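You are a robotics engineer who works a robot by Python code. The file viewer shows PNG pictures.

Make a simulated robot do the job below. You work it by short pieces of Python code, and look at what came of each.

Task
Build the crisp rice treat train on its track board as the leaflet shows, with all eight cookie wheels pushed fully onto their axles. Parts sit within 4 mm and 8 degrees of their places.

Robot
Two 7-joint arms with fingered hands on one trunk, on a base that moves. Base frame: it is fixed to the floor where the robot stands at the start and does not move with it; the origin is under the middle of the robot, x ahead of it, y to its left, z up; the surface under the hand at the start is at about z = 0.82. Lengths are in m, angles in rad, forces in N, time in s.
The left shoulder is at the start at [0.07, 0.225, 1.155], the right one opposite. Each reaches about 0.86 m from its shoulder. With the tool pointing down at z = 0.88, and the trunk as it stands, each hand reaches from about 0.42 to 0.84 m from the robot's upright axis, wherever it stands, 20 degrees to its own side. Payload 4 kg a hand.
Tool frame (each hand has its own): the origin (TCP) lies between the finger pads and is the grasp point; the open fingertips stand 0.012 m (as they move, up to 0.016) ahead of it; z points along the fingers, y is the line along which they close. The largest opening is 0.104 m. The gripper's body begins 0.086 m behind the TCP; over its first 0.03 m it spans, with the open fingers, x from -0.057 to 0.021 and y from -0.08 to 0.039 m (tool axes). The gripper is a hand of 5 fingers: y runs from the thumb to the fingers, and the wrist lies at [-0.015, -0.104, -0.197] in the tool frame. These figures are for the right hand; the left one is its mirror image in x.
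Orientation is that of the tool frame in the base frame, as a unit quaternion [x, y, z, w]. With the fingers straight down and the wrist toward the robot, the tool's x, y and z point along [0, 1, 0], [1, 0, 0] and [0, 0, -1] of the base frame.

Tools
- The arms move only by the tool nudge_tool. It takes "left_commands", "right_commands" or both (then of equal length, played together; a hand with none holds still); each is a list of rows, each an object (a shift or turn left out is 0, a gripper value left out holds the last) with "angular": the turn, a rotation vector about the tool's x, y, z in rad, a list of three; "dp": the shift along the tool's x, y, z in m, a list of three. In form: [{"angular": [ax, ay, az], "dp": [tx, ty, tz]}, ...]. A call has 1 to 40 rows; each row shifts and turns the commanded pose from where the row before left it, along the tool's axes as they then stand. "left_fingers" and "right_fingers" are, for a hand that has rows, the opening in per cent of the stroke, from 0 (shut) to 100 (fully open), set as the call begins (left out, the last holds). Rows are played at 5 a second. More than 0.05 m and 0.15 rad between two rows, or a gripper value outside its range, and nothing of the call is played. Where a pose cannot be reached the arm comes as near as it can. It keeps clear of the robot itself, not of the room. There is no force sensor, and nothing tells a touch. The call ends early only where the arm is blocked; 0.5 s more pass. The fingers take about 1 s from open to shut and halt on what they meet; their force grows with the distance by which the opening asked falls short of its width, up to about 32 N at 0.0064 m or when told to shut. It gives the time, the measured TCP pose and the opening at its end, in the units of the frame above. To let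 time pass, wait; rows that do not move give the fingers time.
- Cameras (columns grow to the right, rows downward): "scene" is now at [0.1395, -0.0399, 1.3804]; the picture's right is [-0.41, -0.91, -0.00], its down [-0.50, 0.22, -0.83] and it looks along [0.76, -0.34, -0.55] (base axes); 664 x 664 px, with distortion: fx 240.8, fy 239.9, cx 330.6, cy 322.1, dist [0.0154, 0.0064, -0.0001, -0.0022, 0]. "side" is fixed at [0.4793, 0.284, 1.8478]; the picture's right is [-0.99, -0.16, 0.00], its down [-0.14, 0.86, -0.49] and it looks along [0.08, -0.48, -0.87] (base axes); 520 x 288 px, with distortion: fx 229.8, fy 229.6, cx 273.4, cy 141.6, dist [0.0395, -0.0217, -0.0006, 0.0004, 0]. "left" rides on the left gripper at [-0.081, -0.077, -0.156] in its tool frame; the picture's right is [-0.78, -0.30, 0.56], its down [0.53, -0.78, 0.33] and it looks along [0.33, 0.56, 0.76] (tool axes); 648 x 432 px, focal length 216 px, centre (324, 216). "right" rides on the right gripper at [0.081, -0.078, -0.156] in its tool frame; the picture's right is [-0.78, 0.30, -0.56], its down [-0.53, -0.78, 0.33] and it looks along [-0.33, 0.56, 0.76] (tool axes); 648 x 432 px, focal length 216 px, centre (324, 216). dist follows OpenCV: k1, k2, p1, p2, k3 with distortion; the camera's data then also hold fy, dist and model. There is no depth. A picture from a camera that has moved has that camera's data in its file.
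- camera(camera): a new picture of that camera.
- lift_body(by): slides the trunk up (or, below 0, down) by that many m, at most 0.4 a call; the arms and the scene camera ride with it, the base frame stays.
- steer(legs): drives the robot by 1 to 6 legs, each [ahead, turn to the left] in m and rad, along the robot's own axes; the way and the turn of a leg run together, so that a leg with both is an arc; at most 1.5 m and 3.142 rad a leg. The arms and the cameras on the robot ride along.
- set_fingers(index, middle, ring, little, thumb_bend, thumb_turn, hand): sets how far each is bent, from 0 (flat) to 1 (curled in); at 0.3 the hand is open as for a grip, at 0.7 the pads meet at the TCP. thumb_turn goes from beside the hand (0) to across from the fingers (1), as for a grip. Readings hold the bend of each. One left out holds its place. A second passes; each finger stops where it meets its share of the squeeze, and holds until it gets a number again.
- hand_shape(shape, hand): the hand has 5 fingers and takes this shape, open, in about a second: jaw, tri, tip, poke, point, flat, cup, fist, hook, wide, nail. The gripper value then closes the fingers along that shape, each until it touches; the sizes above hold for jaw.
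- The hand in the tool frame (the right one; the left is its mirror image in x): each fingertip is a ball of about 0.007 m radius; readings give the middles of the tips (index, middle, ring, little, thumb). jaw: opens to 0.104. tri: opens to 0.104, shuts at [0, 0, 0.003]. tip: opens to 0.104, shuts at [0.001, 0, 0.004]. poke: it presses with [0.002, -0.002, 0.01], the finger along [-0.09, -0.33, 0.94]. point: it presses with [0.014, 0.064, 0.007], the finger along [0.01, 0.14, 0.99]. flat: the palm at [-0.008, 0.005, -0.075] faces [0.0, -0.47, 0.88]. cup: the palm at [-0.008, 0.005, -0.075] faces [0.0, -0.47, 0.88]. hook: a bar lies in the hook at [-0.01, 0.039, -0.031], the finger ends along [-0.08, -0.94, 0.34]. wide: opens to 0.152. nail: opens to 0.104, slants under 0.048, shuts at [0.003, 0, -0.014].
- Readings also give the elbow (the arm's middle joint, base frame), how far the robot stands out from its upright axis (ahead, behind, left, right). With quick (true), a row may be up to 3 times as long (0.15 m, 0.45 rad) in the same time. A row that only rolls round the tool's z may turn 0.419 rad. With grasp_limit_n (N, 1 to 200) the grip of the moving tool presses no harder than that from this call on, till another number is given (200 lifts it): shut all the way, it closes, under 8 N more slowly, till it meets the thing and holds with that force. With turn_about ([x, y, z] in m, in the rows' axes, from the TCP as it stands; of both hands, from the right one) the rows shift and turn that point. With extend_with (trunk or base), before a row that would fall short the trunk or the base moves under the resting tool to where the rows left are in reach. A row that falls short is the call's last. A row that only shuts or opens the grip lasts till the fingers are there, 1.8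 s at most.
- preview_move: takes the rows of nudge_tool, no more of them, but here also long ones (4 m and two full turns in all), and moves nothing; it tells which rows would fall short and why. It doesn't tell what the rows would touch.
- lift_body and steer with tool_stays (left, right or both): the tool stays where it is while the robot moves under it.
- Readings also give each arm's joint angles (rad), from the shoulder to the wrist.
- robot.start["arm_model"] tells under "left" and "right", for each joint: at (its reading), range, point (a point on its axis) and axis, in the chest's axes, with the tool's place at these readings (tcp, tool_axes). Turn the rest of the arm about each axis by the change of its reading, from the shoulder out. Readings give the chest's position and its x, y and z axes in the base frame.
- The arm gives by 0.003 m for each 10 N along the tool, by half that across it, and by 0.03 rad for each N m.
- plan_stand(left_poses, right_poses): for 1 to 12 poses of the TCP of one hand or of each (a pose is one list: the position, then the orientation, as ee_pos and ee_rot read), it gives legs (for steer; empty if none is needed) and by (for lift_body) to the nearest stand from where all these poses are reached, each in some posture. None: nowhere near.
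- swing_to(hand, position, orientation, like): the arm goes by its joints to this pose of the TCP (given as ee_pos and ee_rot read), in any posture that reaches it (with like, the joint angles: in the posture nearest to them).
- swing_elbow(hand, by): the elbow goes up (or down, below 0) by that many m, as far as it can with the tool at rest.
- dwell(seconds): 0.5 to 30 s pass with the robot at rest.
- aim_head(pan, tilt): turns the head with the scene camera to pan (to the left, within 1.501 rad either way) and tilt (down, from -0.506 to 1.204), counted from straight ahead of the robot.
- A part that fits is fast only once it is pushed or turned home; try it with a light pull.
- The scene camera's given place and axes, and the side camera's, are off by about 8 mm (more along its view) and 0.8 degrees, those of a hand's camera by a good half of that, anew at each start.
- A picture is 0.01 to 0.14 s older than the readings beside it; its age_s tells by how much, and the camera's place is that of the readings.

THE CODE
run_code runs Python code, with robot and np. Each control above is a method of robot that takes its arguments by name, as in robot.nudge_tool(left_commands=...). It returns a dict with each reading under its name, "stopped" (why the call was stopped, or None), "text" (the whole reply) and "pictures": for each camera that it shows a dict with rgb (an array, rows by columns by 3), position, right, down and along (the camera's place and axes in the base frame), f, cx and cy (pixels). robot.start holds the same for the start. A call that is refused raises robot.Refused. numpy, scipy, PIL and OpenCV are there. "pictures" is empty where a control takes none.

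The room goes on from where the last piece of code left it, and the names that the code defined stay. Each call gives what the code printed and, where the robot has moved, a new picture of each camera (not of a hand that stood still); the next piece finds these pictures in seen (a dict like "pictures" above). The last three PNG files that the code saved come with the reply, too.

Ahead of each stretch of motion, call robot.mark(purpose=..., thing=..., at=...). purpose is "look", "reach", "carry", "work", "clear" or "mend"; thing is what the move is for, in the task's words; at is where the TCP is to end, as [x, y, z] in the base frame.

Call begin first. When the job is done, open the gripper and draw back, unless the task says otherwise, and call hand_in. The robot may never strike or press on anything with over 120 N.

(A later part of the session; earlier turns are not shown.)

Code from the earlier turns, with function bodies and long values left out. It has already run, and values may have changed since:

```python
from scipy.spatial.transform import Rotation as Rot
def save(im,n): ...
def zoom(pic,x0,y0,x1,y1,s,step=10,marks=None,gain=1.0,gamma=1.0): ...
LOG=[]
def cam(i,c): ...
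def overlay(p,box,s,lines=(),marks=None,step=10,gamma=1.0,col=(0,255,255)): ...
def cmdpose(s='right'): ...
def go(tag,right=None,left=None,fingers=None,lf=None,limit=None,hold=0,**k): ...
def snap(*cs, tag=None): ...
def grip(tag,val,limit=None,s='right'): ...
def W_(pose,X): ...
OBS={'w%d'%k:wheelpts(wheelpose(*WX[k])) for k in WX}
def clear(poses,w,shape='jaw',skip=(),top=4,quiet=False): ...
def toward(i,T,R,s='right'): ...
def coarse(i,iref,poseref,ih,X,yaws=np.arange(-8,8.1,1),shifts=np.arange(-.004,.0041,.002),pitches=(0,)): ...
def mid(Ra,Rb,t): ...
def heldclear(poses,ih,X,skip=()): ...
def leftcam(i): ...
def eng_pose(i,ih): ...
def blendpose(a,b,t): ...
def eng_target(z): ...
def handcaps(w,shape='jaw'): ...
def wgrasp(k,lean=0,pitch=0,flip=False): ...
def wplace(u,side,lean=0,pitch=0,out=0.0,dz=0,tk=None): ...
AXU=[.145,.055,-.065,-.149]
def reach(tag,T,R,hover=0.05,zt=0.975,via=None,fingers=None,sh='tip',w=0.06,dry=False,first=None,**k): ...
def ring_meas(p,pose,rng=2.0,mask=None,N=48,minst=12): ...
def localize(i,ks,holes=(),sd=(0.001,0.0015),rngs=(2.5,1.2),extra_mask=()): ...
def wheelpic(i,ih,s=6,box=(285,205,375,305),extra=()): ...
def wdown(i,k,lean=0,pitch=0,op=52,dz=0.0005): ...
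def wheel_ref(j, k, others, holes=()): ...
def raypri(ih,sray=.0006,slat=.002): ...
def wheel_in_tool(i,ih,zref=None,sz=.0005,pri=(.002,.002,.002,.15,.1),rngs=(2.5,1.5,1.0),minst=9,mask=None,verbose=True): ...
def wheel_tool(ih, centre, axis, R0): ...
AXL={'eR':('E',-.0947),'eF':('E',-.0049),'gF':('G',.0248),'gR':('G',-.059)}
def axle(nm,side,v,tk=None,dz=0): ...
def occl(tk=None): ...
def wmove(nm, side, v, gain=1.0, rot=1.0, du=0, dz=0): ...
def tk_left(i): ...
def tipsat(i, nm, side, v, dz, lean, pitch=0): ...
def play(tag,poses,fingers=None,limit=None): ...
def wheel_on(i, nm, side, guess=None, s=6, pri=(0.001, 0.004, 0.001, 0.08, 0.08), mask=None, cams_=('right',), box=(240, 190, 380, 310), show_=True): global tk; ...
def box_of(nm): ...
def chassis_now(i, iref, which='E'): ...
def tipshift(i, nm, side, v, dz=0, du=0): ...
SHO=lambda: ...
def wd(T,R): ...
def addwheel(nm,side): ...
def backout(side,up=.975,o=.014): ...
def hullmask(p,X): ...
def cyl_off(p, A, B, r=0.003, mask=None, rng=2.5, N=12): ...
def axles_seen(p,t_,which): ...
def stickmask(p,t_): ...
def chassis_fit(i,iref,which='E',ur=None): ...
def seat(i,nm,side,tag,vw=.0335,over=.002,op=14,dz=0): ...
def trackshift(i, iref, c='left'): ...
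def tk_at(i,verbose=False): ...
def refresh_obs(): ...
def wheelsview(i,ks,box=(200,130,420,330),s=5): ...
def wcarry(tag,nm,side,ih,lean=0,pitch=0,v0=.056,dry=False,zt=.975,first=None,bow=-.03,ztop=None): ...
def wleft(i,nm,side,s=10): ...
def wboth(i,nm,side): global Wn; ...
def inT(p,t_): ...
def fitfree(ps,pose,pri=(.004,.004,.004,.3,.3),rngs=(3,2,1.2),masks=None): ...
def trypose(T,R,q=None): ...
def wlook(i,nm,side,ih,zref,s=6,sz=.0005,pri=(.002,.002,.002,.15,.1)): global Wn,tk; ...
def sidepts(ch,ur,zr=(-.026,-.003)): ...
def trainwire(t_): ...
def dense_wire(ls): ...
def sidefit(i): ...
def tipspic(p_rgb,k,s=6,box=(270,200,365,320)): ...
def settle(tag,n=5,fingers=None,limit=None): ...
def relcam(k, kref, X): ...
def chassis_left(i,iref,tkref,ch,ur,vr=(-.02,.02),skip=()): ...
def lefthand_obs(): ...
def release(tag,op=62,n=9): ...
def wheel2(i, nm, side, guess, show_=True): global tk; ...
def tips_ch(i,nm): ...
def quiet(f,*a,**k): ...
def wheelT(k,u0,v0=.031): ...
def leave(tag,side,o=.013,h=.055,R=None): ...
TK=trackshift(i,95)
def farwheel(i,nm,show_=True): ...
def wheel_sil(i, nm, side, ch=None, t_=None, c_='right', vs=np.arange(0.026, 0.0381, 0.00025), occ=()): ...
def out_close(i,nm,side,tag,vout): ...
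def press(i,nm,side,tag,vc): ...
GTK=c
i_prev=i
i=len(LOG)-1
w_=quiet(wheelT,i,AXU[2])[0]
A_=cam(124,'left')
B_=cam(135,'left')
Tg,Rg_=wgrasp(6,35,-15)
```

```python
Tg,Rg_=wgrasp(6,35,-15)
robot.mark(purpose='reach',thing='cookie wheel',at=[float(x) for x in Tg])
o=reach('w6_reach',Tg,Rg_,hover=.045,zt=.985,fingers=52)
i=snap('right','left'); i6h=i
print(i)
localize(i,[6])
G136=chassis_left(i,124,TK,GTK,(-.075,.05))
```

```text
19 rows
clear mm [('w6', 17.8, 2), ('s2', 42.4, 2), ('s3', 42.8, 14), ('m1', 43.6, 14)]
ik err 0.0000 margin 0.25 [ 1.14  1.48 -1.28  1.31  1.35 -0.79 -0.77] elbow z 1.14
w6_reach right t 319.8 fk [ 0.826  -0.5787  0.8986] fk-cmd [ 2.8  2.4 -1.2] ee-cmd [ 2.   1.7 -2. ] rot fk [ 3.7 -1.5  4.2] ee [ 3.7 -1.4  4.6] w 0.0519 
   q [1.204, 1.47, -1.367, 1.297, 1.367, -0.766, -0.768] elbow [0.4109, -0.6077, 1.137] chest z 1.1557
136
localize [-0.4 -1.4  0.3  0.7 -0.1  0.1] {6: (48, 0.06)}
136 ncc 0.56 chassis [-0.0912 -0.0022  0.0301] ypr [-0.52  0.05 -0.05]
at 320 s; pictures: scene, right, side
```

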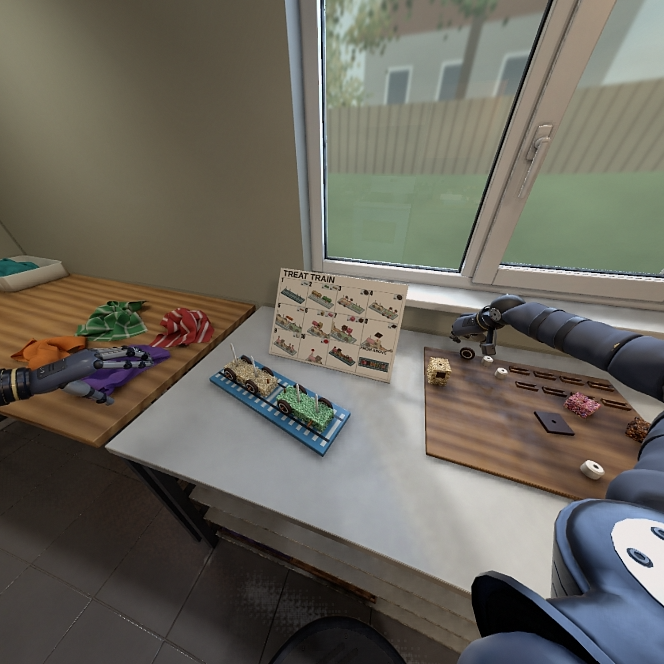

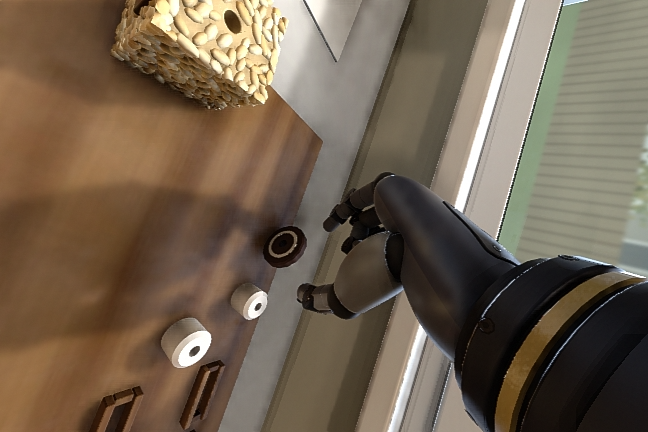

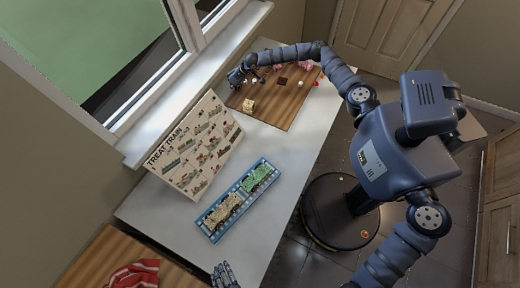

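```python
p=cam(i,'right'); print(p['position'], p['position']-np.array([.732,-.45,.889]))
d=clear([(Tg+np.array([0,0,h]),Rg_) for h in (0,.01,.02,.03,.045)],.055,'tip',skip=('w6',))
assert p['position'][2]-.045-.889>.03 or np.linalg.norm((p['position']-np.array([.732,-.45,.889]))[:2])>.07
j,ih=wdown(i,6,35,-15,op=None,dz=-.0005)
ZR=wheel_ref(j,6,[])
ih=ZR
wheelpic(j,ih)
```

```text
[ 0.6743 -0.5144  0.9975] [-0.0577 -0.0644  0.1085]
clear mm [('m1', 9.4, 14), ('m2', 51.7, 14), ('cab', 55.3, 15), ('roof', 170.1, 22)]
w6_down right t 321.7 fk [ 0.8214 -0.5843  0.854 ] fk-cmd [ 1.5  1.5 -2.4] ee-cmd [ 2.   2.  -3.2] rot fk [-2.2 -0.2 -1.1] ee [-0.5 -1.9  0.3] w 0.0519 
   q [1.119, 1.449, -1.407, 1.269, 1.351, -0.651, -0.726] elbow [0.4138, -0.6022, 1.1353] chest z 1.1558
[[-0.0004  0.0338  0.0035]
 [-0.009  -0.004  -0.0479]
 [ 0.0001 -0.035   0.0036]]
wheel in tool mm [-1.8  0.1  3.4] axle dir [ 0.819 -0.01  -0.574] n 64 mad 0.09 sd [0.2 0.5 0.3 3.8 5.5]
localize [ 0.4 -2.3  0.3  1.   0.2  0. ] {6: (48, 0.1)}
static [-1.7 -0.   3.2]
at 322 s; pictures: scene, right, side
```

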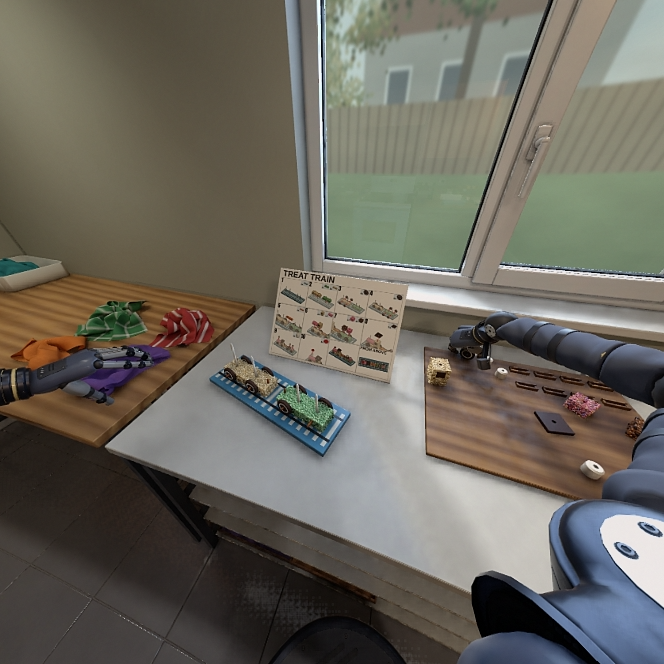

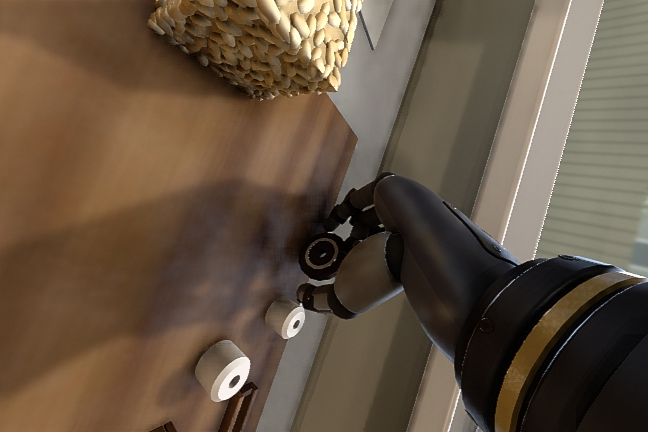

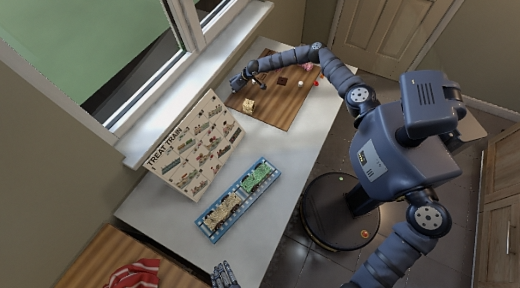

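```python
grip('w6_grip',0,14)
i=snap('right')
ih=wheel_in_tool(i,ih,ZR)
OBS.pop('w6',None)
GTK=(np.array([-.0906,-.0016,.0301]), Rot.from_euler('z',-.4,degrees=True).as_matrix())
t135=tk_at(135); p=cam(135,'right')
try: print(axles_seen(p,t135,'G'))
except Exception as e: print(e)
def axline(nm,side,t_):
    ch=GTK; u=AXL[nm][1]
    return [W_(t_,W_(ch,np.array([[u,side*.025,-.0055],[u,side*.0427,-.0055]])))]
ims=[]
for k,c_,bx in ((135,'right',(225,325,275,375)),(136,'left',(495,65,545,115))):
    t_=tk_at(k) if c_=='right' else tk_left(k)
    ims.append(overlay(cam(k,c_),bx,12,lines=axline('gR',1,t_)))
save(np.hstack(ims),'a.png')
for bow in (.0,.04,.06):
    print('---',bow); wcarry('w6_carry','gR',1,ih,35,-15,bow=bow,zt=.98,dry=True)
```

```text
w6_grip right t 323.0 fk [ 0.8218 -0.5841  0.8548] fk-cmd [ 2.   1.8 -1.6] ee-cmd [ 2.1  2.1 -2.8] rot fk [-1.2 -2.  -1.2] ee [-0.5 -1.9  0.3] w 0.0382 
   q [1.119, 1.449, -1.405, 1.269, 1.351, -0.651, -0.726] elbow [0.4134, -0.6022, 1.1334] chest z 1.1558
   tips [[0.0006, 0.0257, 0.0038], [-0.0073, -0.0037, -0.0514], [-0.0248, -0.0072, -0.059], [-0.0368, -0.0077, -0.066], [-0.0001, -0.0271, 0.003]] [0.55, 0.96, 0.98, 0.99, 0.55, 1.0]
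wheel in tool mm [-1.2 -0.7  3.2] axle dir [ 0.81  -0.016 -0.586] n 64 mad 0.06 sd [ 0.2  0.5  0.4 11.5 12.8]
  axle gR 1 offset -0.81 mm along [ 1.   -0.01 -0.06] r 3.3 score 114
{('gR', 1): (np.float64(-0.0008065445067673469), array([ 0.5537,  0.8302, -0.0638]), 0.0033000000000000004, np.float32(113.672745))}
track 136 left n 199 mad 0.09 d mm/mrad [ 0.1 -0.1 -0.3 -0.1 -0.1  1.5] bias [ 0.22  0.08 -0.07] sd [0.1 0.3 0.2 1.  0.7 1.6]
--- 0.0
21 rows
clear mm [('board', 7.9, 2), ('wagon', 16.6, 14), ('s3', 27.0, 2), ('m1', 33.2, 14), ('on_gF1', 33.4, 1), ('s2', 43.2, 9)]
ik err 0.0000 margin 0.21 [ 1.58  0.42 -1.95  2.11  0.78 -1.58  0.98] elbow z 1.15
held clear mm [('board', 3.7), ('wagon', 5.5), ('m1', 30.9), ('s3', 32.2)]
not played
every row is in reach
right fingertips at the last pose, as now bent (base frame): [[0.561, -0.043, 0.85], [0.53, -0.041, 0.906], [0.538, -0.045, 0.923], [0.544, -0.047, 0.934], [0.531, -0.085, 0.864]]
--- 0.04
21 rows
clear mm [('board', 7.9, 2), ('wagon', 16.6, 14), ('s3', 25.7, 2), ('m1', 33.4, 14), ('on_gF1', 33.4, 1), ('s2', 43.2, 9)]
ik err 0.0000 margin 0.26 [ 1.58  0.42 -1.95  2.11  0.78 -1.58  0.98] elbow z 1.15
held clear mm [('board', 3.7), ('wagon', 5.5), ('s3', 29.2), ('m1', 31.0)]
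not played
every row is in reach
right fingertips at the last pose, as now bent (base frame): [[0.561, -0.043, 0.85], [0.53, -0.041, 0.906], [0.539, -0.045, 0.922], [0.544, -0.047, 0.934], [0.532, -0.085, 0.864]]
--- 0.06
22 rows
clear mm [('board', 7.9, 2), ('wagon', 16.6, 14), ('s3', 22.9, 2), ('m1', 32.1, 14), ('on_gF1', 33.4, 1), ('leaflet', 35.5, 2)]
ik err 0.0000 margin 0.28 [ 1.58  0.42 -1.95  2.11  0.78 -1.58  0.98] elbow z 1.15
held clear mm [('board', 3.7), ('wagon', 5.5), ('s3', 24.7), ('m1', 30.0)]
not played
every row is in reach
right fingertips at the last pose, as now bent (base frame): [[0.561, -0.043, 0.85], [0.53, -0.041, 0.906], [0.539, -0.045, 0.923], [0.544, -0.047, 0.934], [0.532, -0.085, 0.865]]
at 323 s; pictures: scene, right, side, a.png
```

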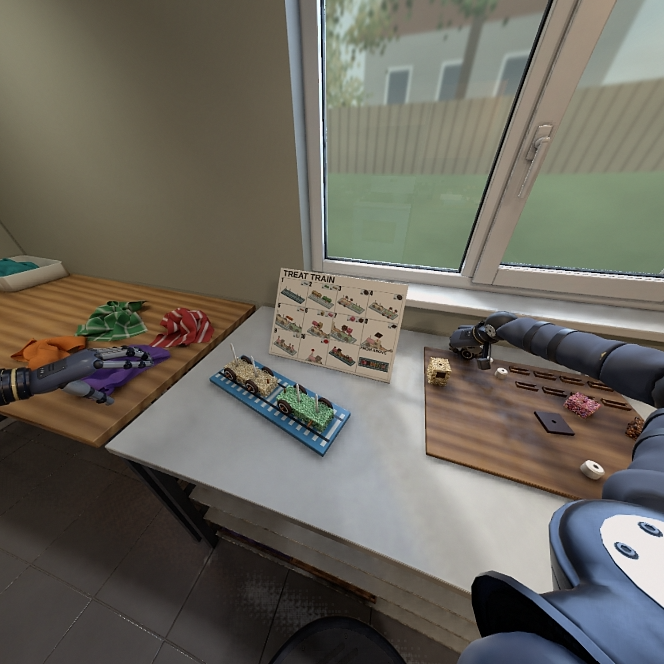

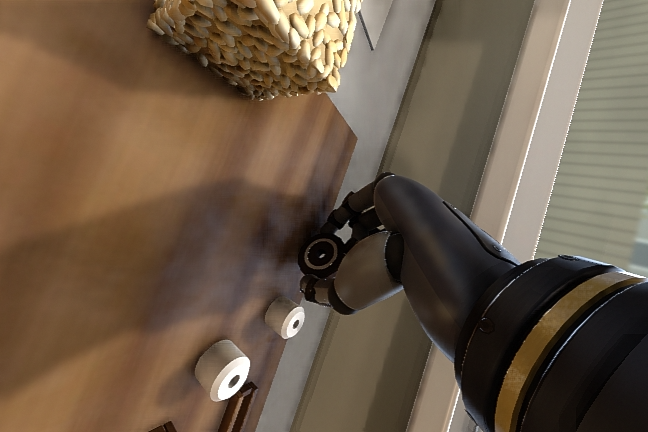

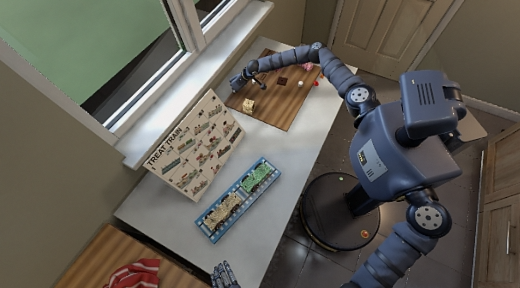

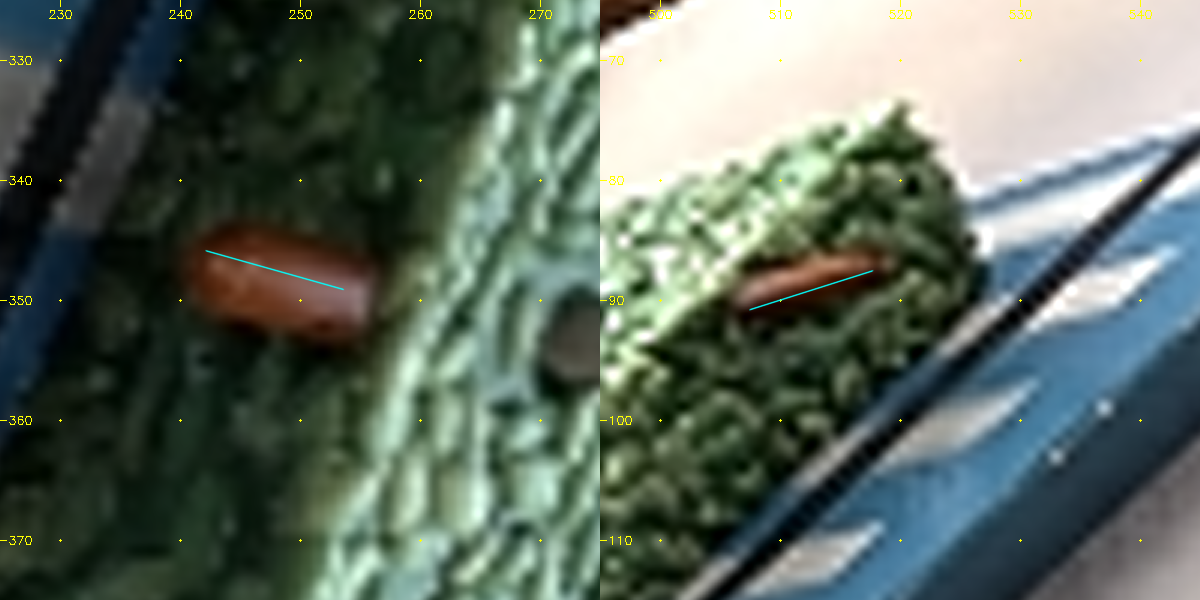

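```python
GTK=(np.array([-.0911,-.0016,.0301]), Rot.from_euler('z',-.4,degrees=True).as_matrix())
r=wcarry('w6_carry','gR',1,ih,35,-15,bow=.01,zt=.98)
i=snap('right','left')
ih=wlook(i,'gR',1,ih,ZR)
wboth(i,'gR',1)
```

```text
21 rows
clear mm [('board', 7.8, 2), ('wagon', 16.5, 2), ('s3', 26.6, 2), ('m1', 33.2, 14), ('on_gF1', 33.8, 1), ('s2', 43.4, 9)]
ik err 0.0000 margin 0.22 [ 1.58  0.42 -1.95  2.11  0.78 -1.58  0.98] elbow z 1.15
held clear mm [('board', 3.5), ('wagon', 5.5), ('m1', 30.9), ('s3', 31.6)]
w6_carry right t 327.7 fk [ 0.5457 -0.0616  0.8593] fk-cmd [ 3.9  3.2 -1.9] ee-cmd [ 4.3  3.2 -2.1] rot fk [-1.7  2.6 -5.1] ee [ 0.1  2.9 -4.9] w 0.038 
   q [1.492, 0.447, -1.838, 2.094, 0.744, -1.644, 0.894] elbow [0.5647, -0.3181, 1.122] chest z 1.1511
wheel in tool mm [-1.  -0.2  2.9] axle dir [ 0.812 -0.008 -0.583] n 64 mad 0.05 sd [ 0.2  0.5  0.3 10.2 11.4]
track 139 right n 92 mad 0.08 d mm/mrad [-1.5 -0.3 -0.5  0.7  1.8  0.8] bias [ 0.15  0.05 -0.01] sd [0.2 0.3 0.2 2.9 1.2 2. ]
wheel vs axle mm: along track 6.4  v 55.9  height -1.2  tilt deg yaw 0.7 roll -0.3
track 139 left n 179 mad 0.10 d mm/mrad [ 0.  -0.1 -0.5 -0.1 -0.   1.1] bias [ 0.19  0.05 -0.09] sd [0.1 0.4 0.2 1.  0.7 1.7]
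left camera: along 7.0 height -1.5 (shift from right camera 0.6 -0.3) n 41
BOTH along 6.6 v 55.6 height -1.5
at 328 s; pictures: scene, right, side, a.png, b.png
```

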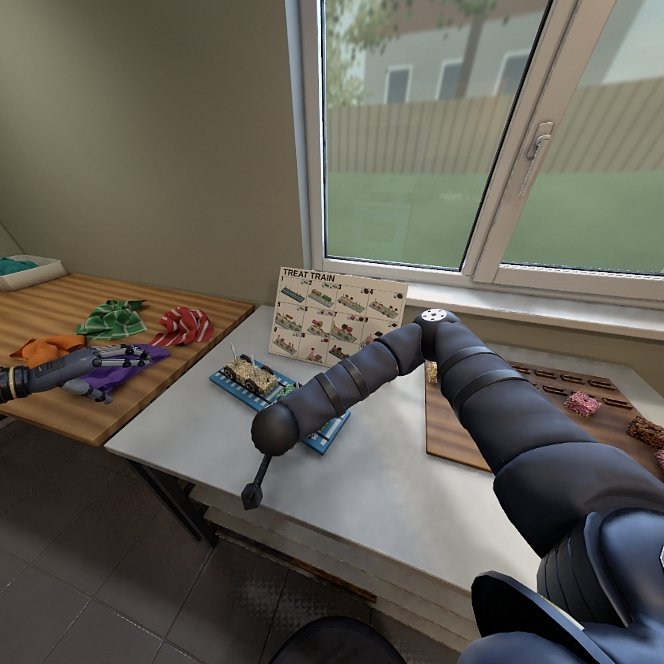

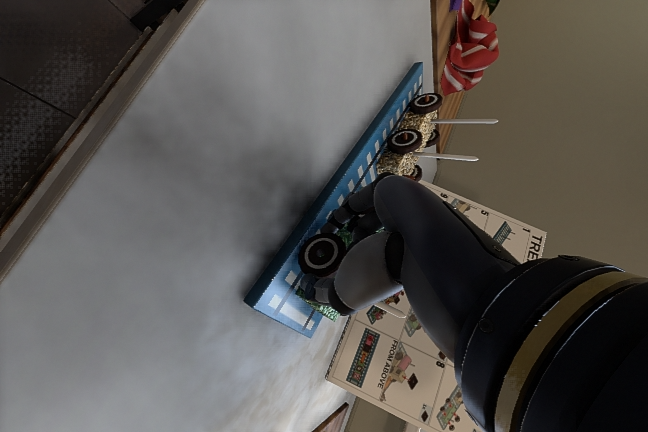

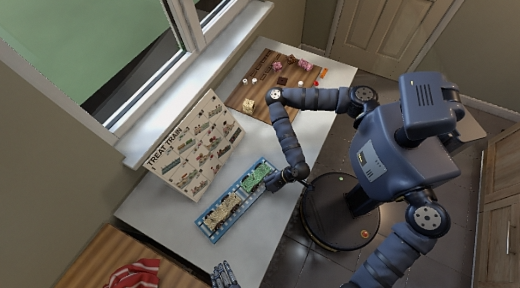

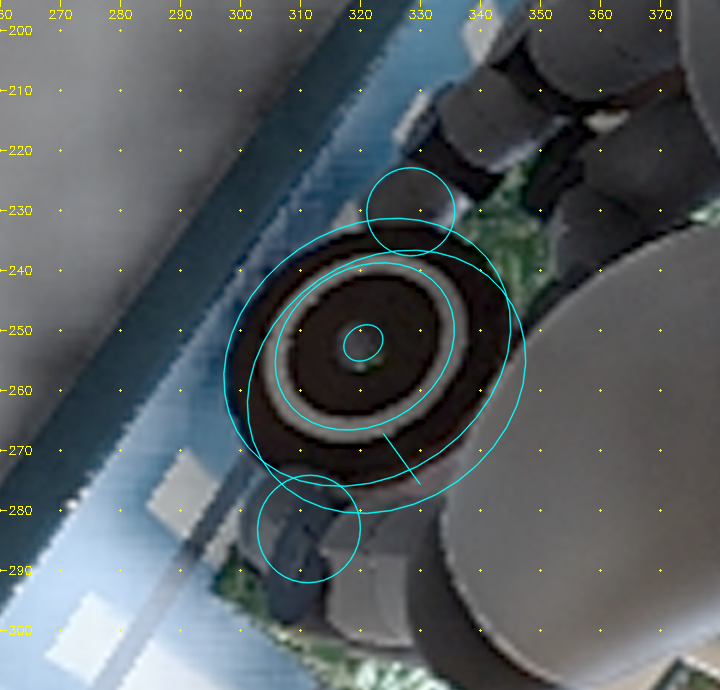

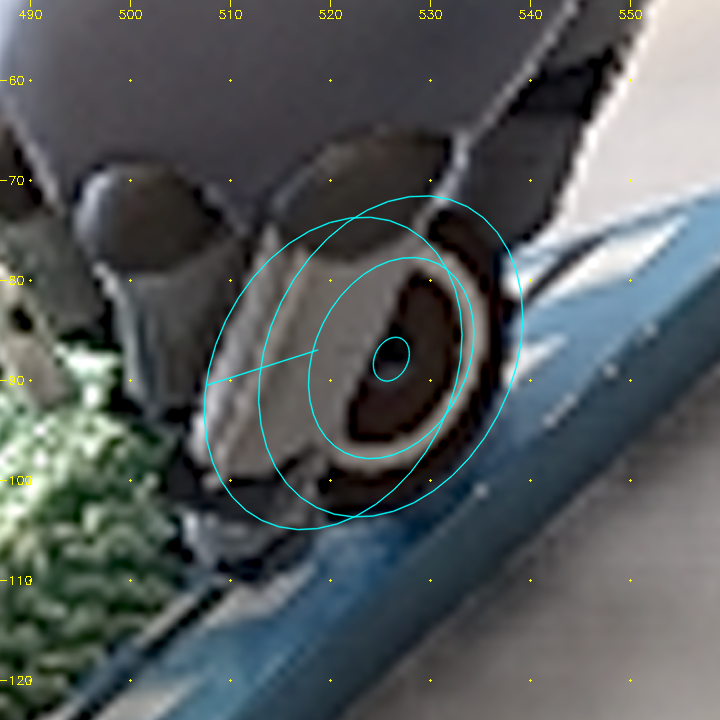

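```python
tg=wmove('gR',1,.0495)
r=go('w6_near',right=[tg],v=.05)
i=snap('right','left')
ih=wlook(i,'gR',1,ih,ZR)
wboth(i,'gR',1)
print(tips_ch(i,'gR'))
```

```text
w6_near right t 328.3 fk [ 0.5466 -0.0707  0.8616] fk-cmd [ 3.3  3.4 -1.2] ee-cmd [ 4.3  3.6 -1.7] rot fk [-1.5 -2.  -0.8] ee [-0.8 -2.2 -1.1] w 0.0382 
   q [1.497, 0.482, -1.841, 2.128, 0.733, -1.634, 0.88] elbow [0.563, -0.3309, 1.1211] chest z 1.1511
wheel in tool mm [-0.  -0.5  2.4] axle dir [ 0.81   0.03  -0.586] n 64 mad 0.06 sd [ 0.2  0.5  0.3  9.9 11.1]
track 140 right n 110 mad 0.08 d mm/mrad [-1.2  0.5 -0.1  0.8  0.9  1.4] bias [ 0.13  0.05 -0.02] sd [0.2 0.3 0.2 2.9 1.  1.7]
wheel vs axle mm: along track -1.2  v 50.6  height 0.7  tilt deg yaw 1.9 roll -0.6
track 140 left n 191 mad 0.11 d mm/mrad [ 0.2 -0.3 -0.9 -0.1  0.2  1.2] bias [ 0.17  0.08 -0.08] sd [0.2 0.4 0.2 1.  0.7 1.7]
left camera: along -0.1 height 0.5 (shift from right camera 1.1 -0.2) n 39
BOTH along -0.9 v 49.9 height 0.3
[[-0.0353  0.0501 -0.0126]
 [-0.0862  0.0525  0.0012]]
at 328 s; pictures: scene, right, side, a.png, b.png
```

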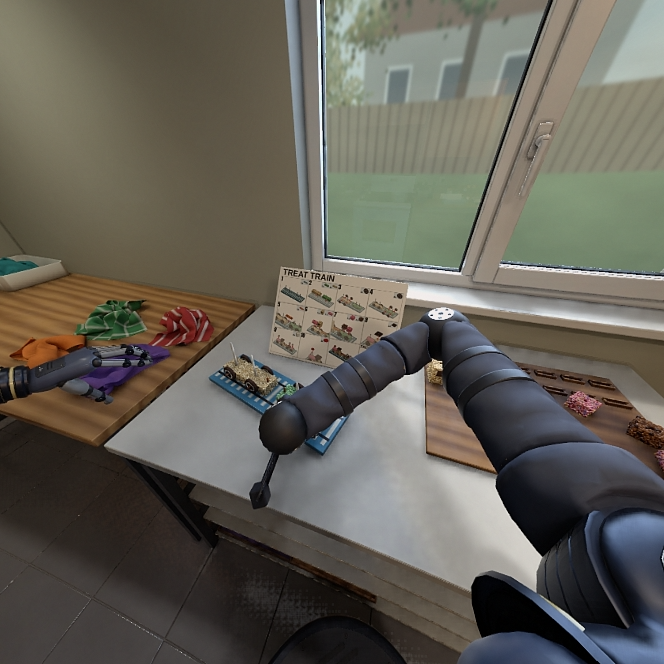

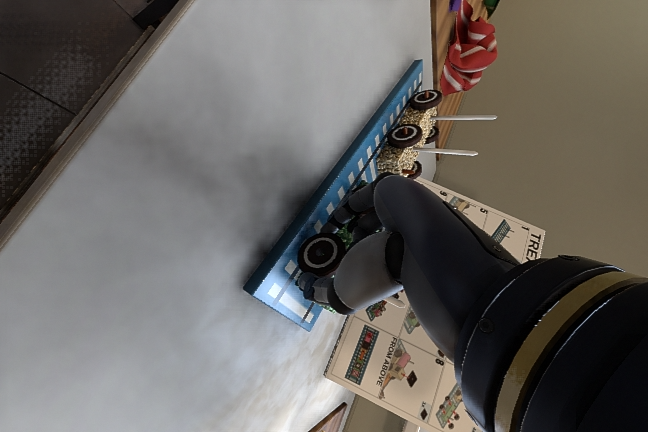

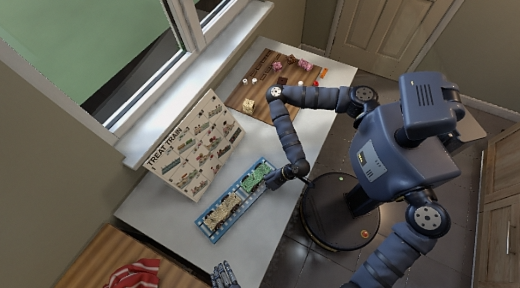

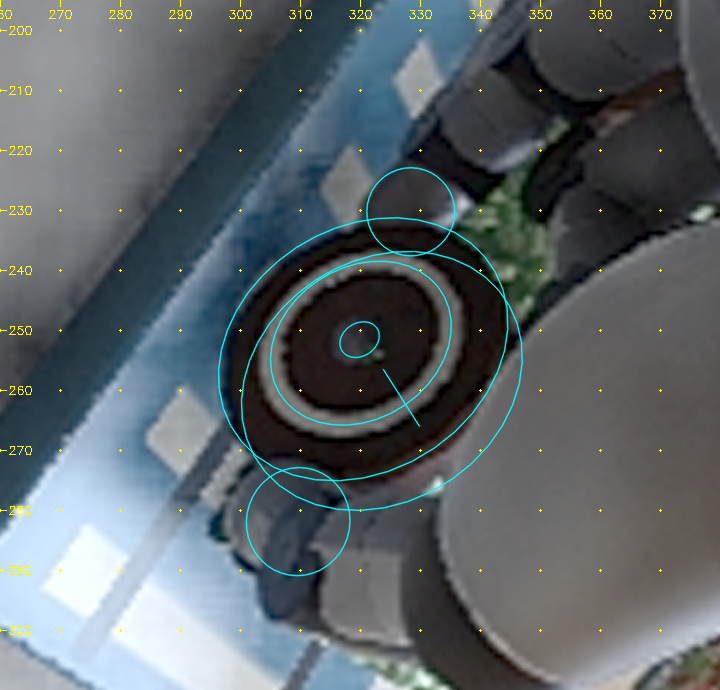

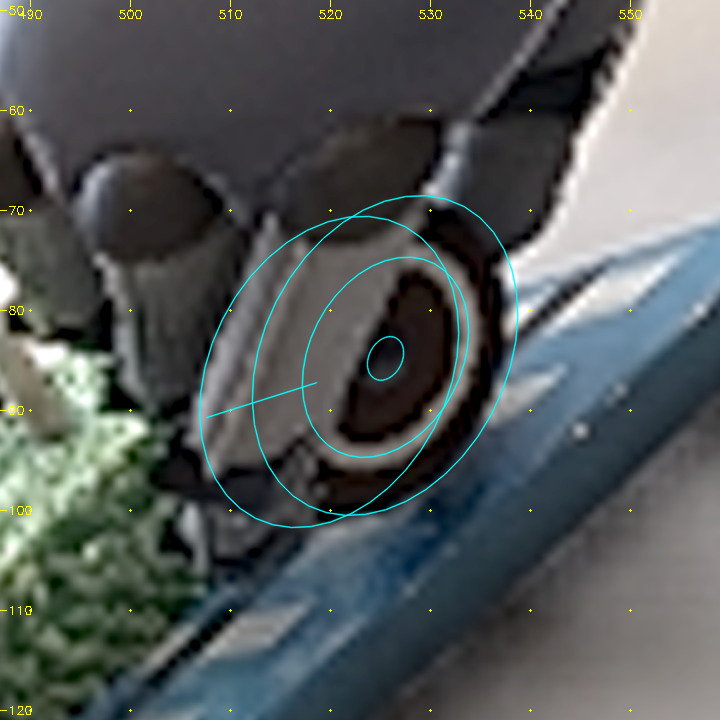

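```python
a,b=wmove('gR',1,.0475,rot=.5),wmove('gR',1,.032,rot=.5)
robot.mark(purpose='work',thing='cookie wheel onto wagon rear near axle',at=[float(x) for x in b[0]])
r=go('w6_push',right=[a,b],v=.018)
i=snap('right','left')
ih=wlook(i,'gR',1,ih,ZR)
wboth(i,'gR',1)
trackshift(i,98)
```

```text
w6_push right t 330.1 fk [ 0.5585 -0.0788  0.8619] fk-cmd [ 1.1  3.7 -0.6] ee-cmd [ 3.3  3.5 -0.5] rot fk [4.6 5.  4. ] ee [4.9 5.  1.6] w 0.0371 
   q [1.503, 0.543, -1.841, 2.133, 0.724, -1.574, 0.827] elbow [0.5606, -0.352, 1.1224] chest z 1.1513
wheel in tool mm [-0.  -0.6  2.6] axle dir [ 0.812  0.01  -0.583] n 64 mad 0.07 sd [ 0.2  0.5  0.4 10.1 11.5]
track 141 right n 130 mad 0.06 d mm/mrad [-1.1  1.7  0.4  0.9  0.3  3.4] bias [ 0.12  0.05 -0.05] sd [0.1 0.2 0.2 2.8 0.9 1.2]
wheel vs axle mm: along track -1.4  v 35.1  height 0.5  tilt deg yaw -0.3 roll 0.3
track 141 left n 189 mad 0.12 d mm/mrad [-0.1 -0.9 -0.8 -0.1  0.1  0.8] bias [ 0.17  0.05 -0.08] sd [0.1 0.3 0.2 1.  0.7 1.6]
left camera: along -0.2 height 0.3 (shift from right camera 1.3 -0.2) n 40
BOTH along -1.1 v 34.4 height 0.0
board du 0.0 dv -0.1 mm yaw 0.01 deg ncc 0.91
at 331 s; pictures: scene, right, side, a.png, b.png
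```

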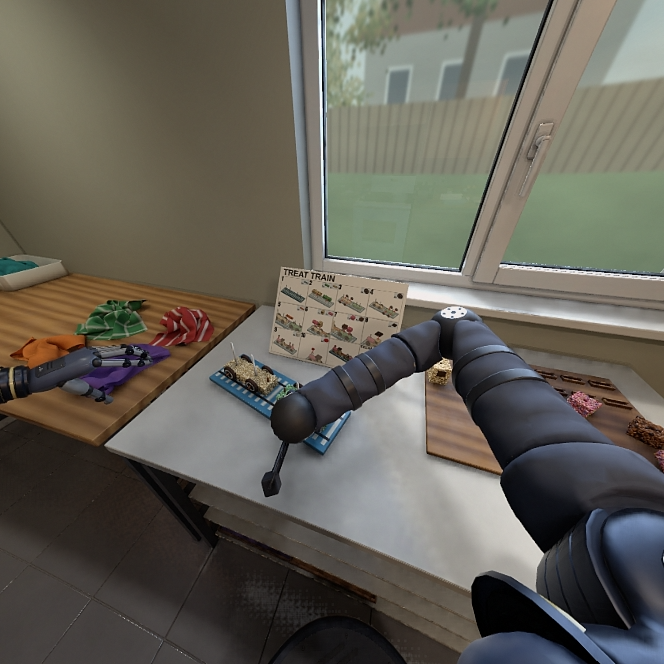

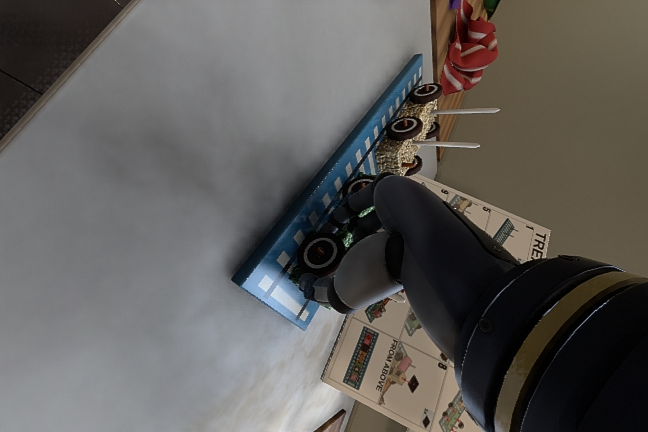

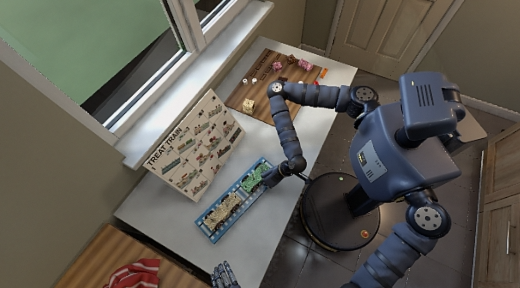

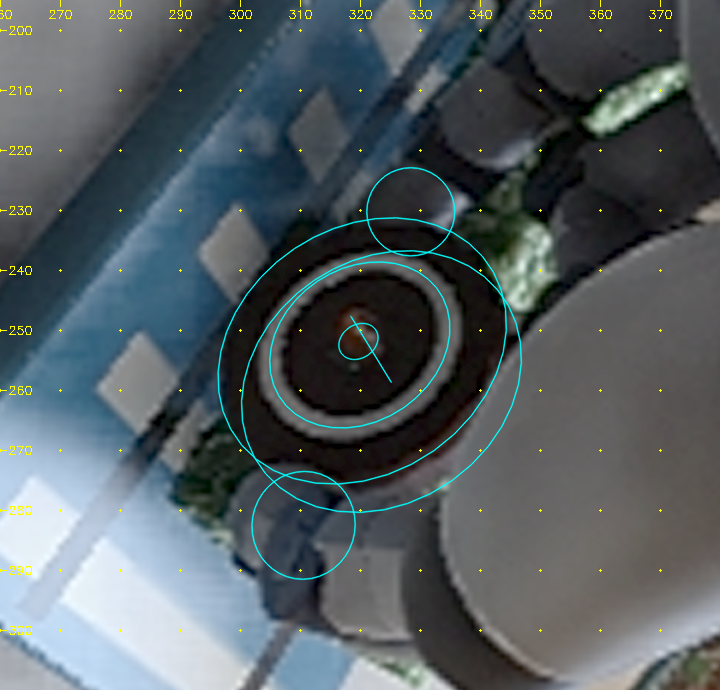

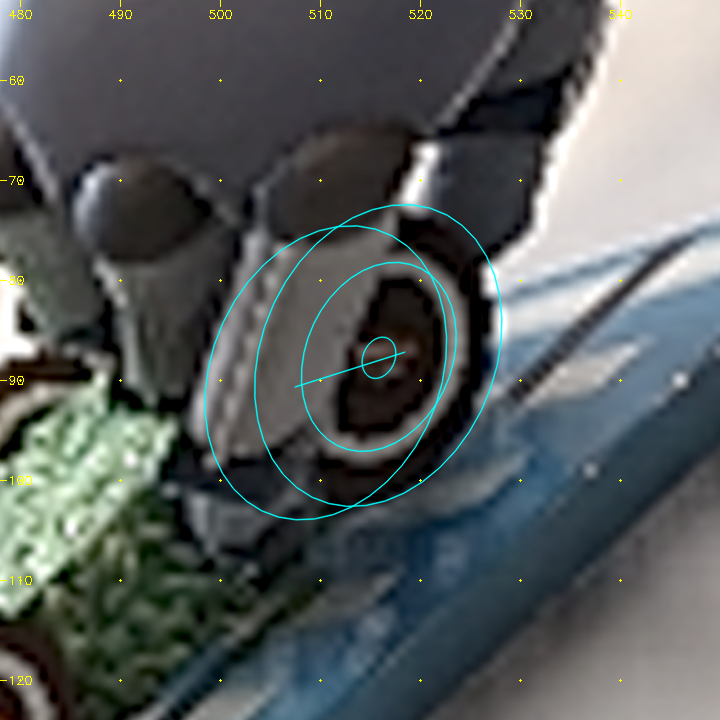

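```python
robot.mark(purpose='work',thing='cookie wheel on wagon rear near axle: let go to press it home',at=[float(x) for x in cmdpose()[0]])
r=release('w6_rel')
i=snap('right','left')
wheelpic(i,ih)
w_=quiet(wheelT,i,AXU[3])[0]; print(np.round(w_[0]*1e3,1))
print(tips_ch(i,'gR'))
```

```text
w6_rel_open t 333.4 w 0.0678 tips [[0.0006, 0.0386, 0.0043], [-0.0006, -0.0406, 0.004]] [0.45, 0.93, 0.95, 0.96, 0.43, 1.0]
w6_rel_wait t 334.6 w 0.0649 tips [[-0.0006, 0.0389, 0.0034], [-0.0006, -0.0406, 0.004]] [0.45, 0.93, 0.95, 0.96, 0.43, 1.0]
[-150.    31.9   23.6]
[[-0.0218  0.0341 -0.0151]
 [-0.0988  0.032   0.0049]]
at 335 s; pictures: scene, right, side, a.png
```

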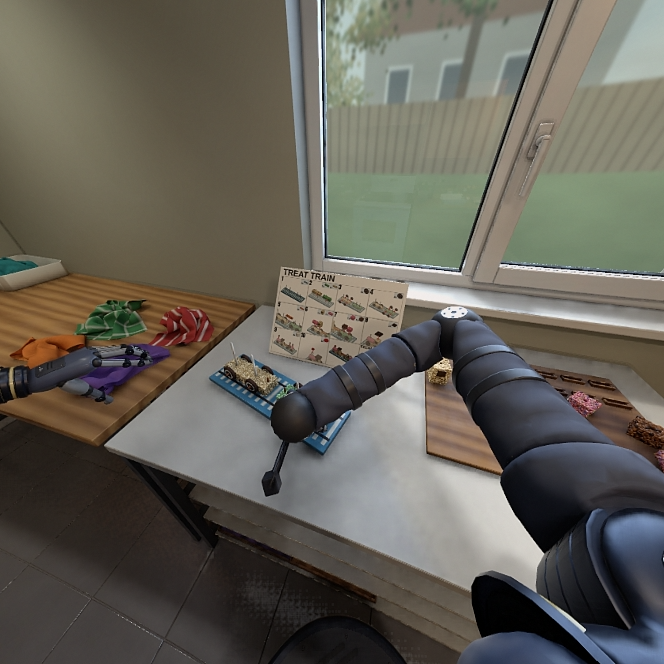

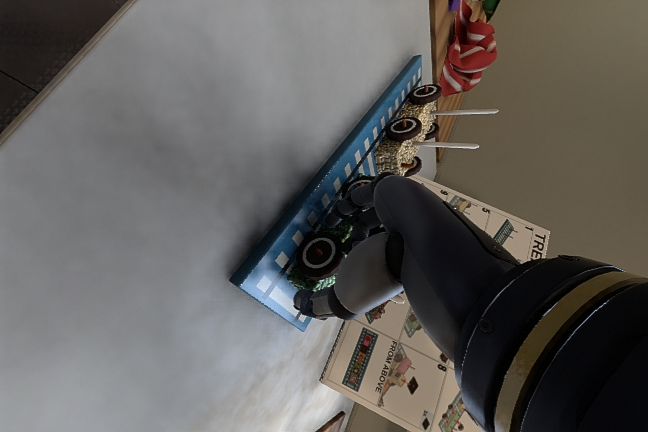

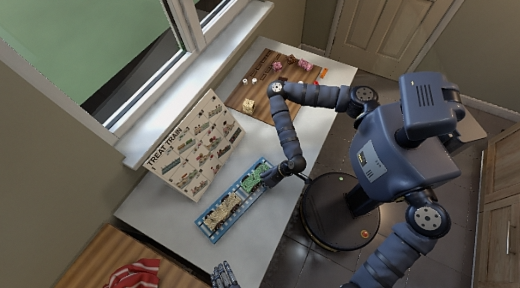

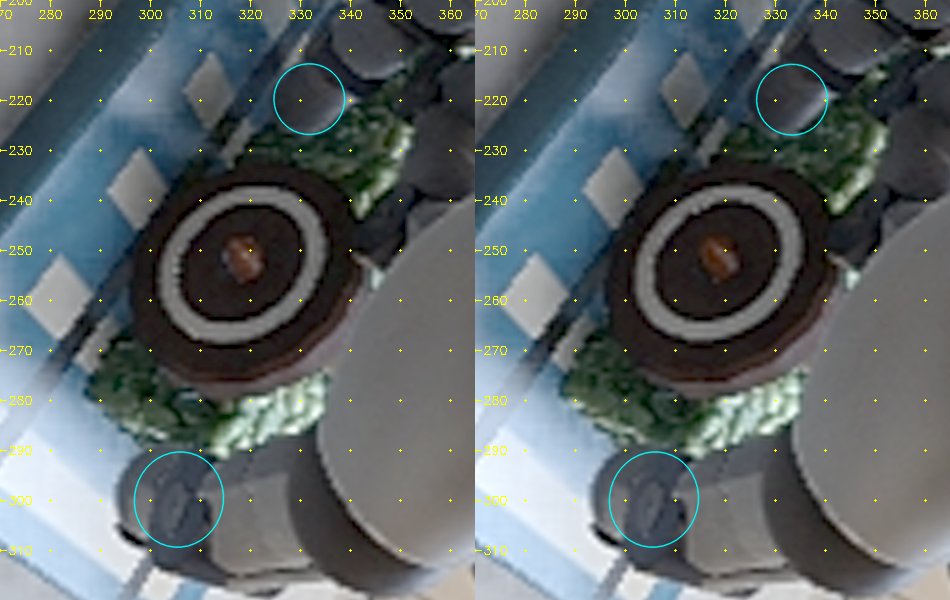

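```python
i=out_close(i,'gR',1,'w6',.058)
w_=quiet(wheelT,i,AXU[3])[0]; print(np.round(w_[0]*1e3,1))
print(tips_ch(i,'gR'))
trackshift(i,98)
```

```text
w6_out right t 336.0 fk [ 0.5428 -0.0677  0.8603] fk-cmd [ 3.3  1.6 -1.9] ee-cmd [ 3.7  3.6 -2. ] rot fk [ 1.8  2.6 -1.3] ee [ 1.4  5.  -1.5] w 0.068 
   q [1.491, 0.476, -1.847, 2.131, 0.726, -1.62, 0.883] elbow [0.5621, -0.3283, 1.1269] chest z 1.1541
w6_tips t 339.0 w 0.0147 tips [[-0.0001, 0.0135, 0.0045], [-0.0004, -0.0146, 0.0039]] [0.64, 0.93, 0.95, 0.96, 0.65, 1.0]
[-149.8   31.9   23.5]
[[-0.0467  0.0532 -0.0113]
 [-0.0737  0.0529 -0.0034]]
board du 0.0 dv 0.0 mm yaw 0.04 deg ncc 0.95
at 339 s; pictures: scene, right, side, a.png
```

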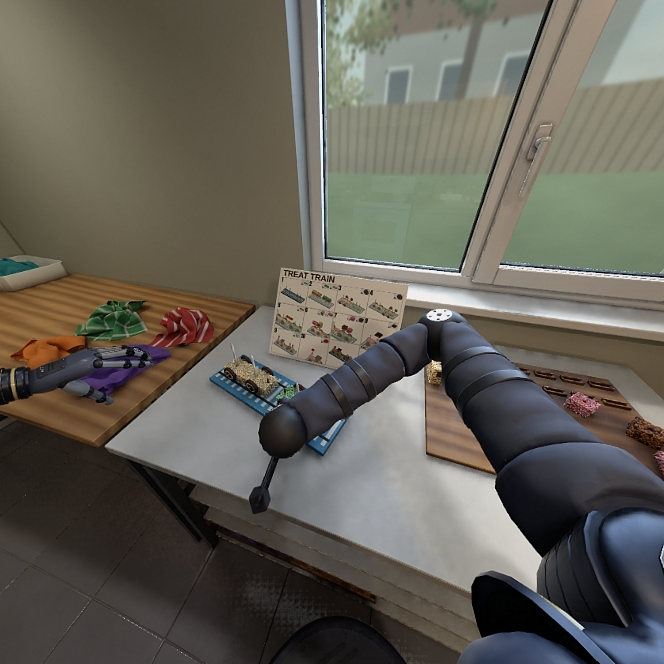

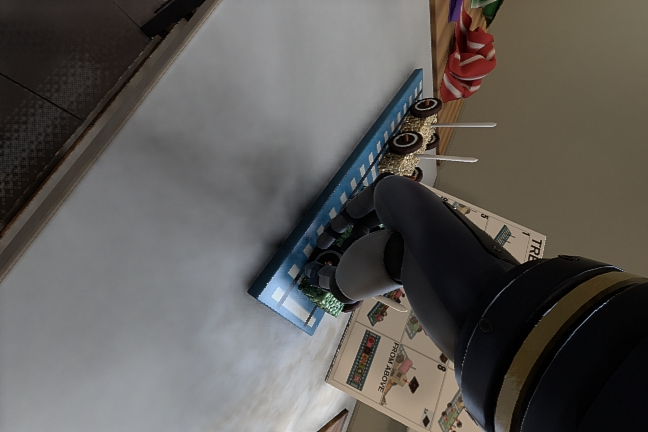

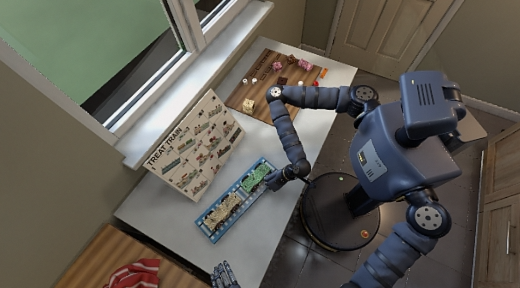

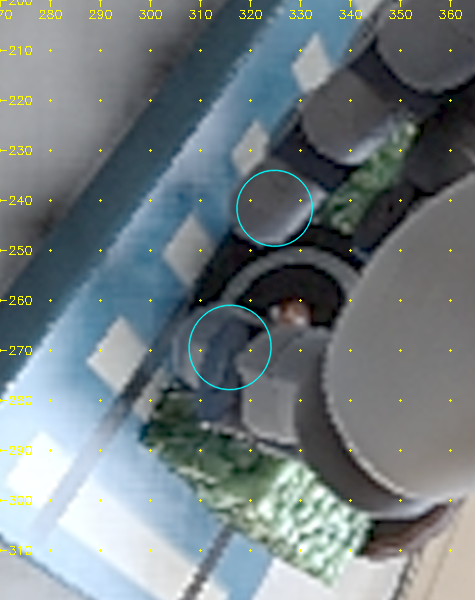

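```python
i_prev=i
i=press(i,'gR',1,'w6',.044)
w_=quiet(wheelT,i,AXU[3])[0]; print(np.round(w_[0]*1e3,1))
print(tips_ch(i,'gR'))
trackshift(i,98)
A_=cam(i_prev,'left');B_=cam(i,'left')
save(np.hstack([zoom(A_,430,55,550,165,6),zoom(B_,430,55,550,165,6)]),'a.png')
```

```text
w6_seat right t 340.7 fk [ 0.5501 -0.0718  0.8614] fk-cmd [ 2.4  2.3 -2.1] ee-cmd [ 2.3  3.8 -2.8] rot fk [1.8 2.4 1. ] ee [ 0.9  3.1 -1.1] w 0.0147 
   q [1.496, 0.499, -1.847, 2.129, 0.724, -1.602, 0.862] elbow [0.5626, -0.335, 1.1257] chest z 1.1541
[-149.9   32.    23.6]
[[-0.046   0.045  -0.0103]
 [-0.0729  0.0448 -0.0024]]
board du 0.0 dv 0.1 mm yaw 0.03 deg ncc 0.93
at 341 s; pictures: scene, right, side, a.png
```

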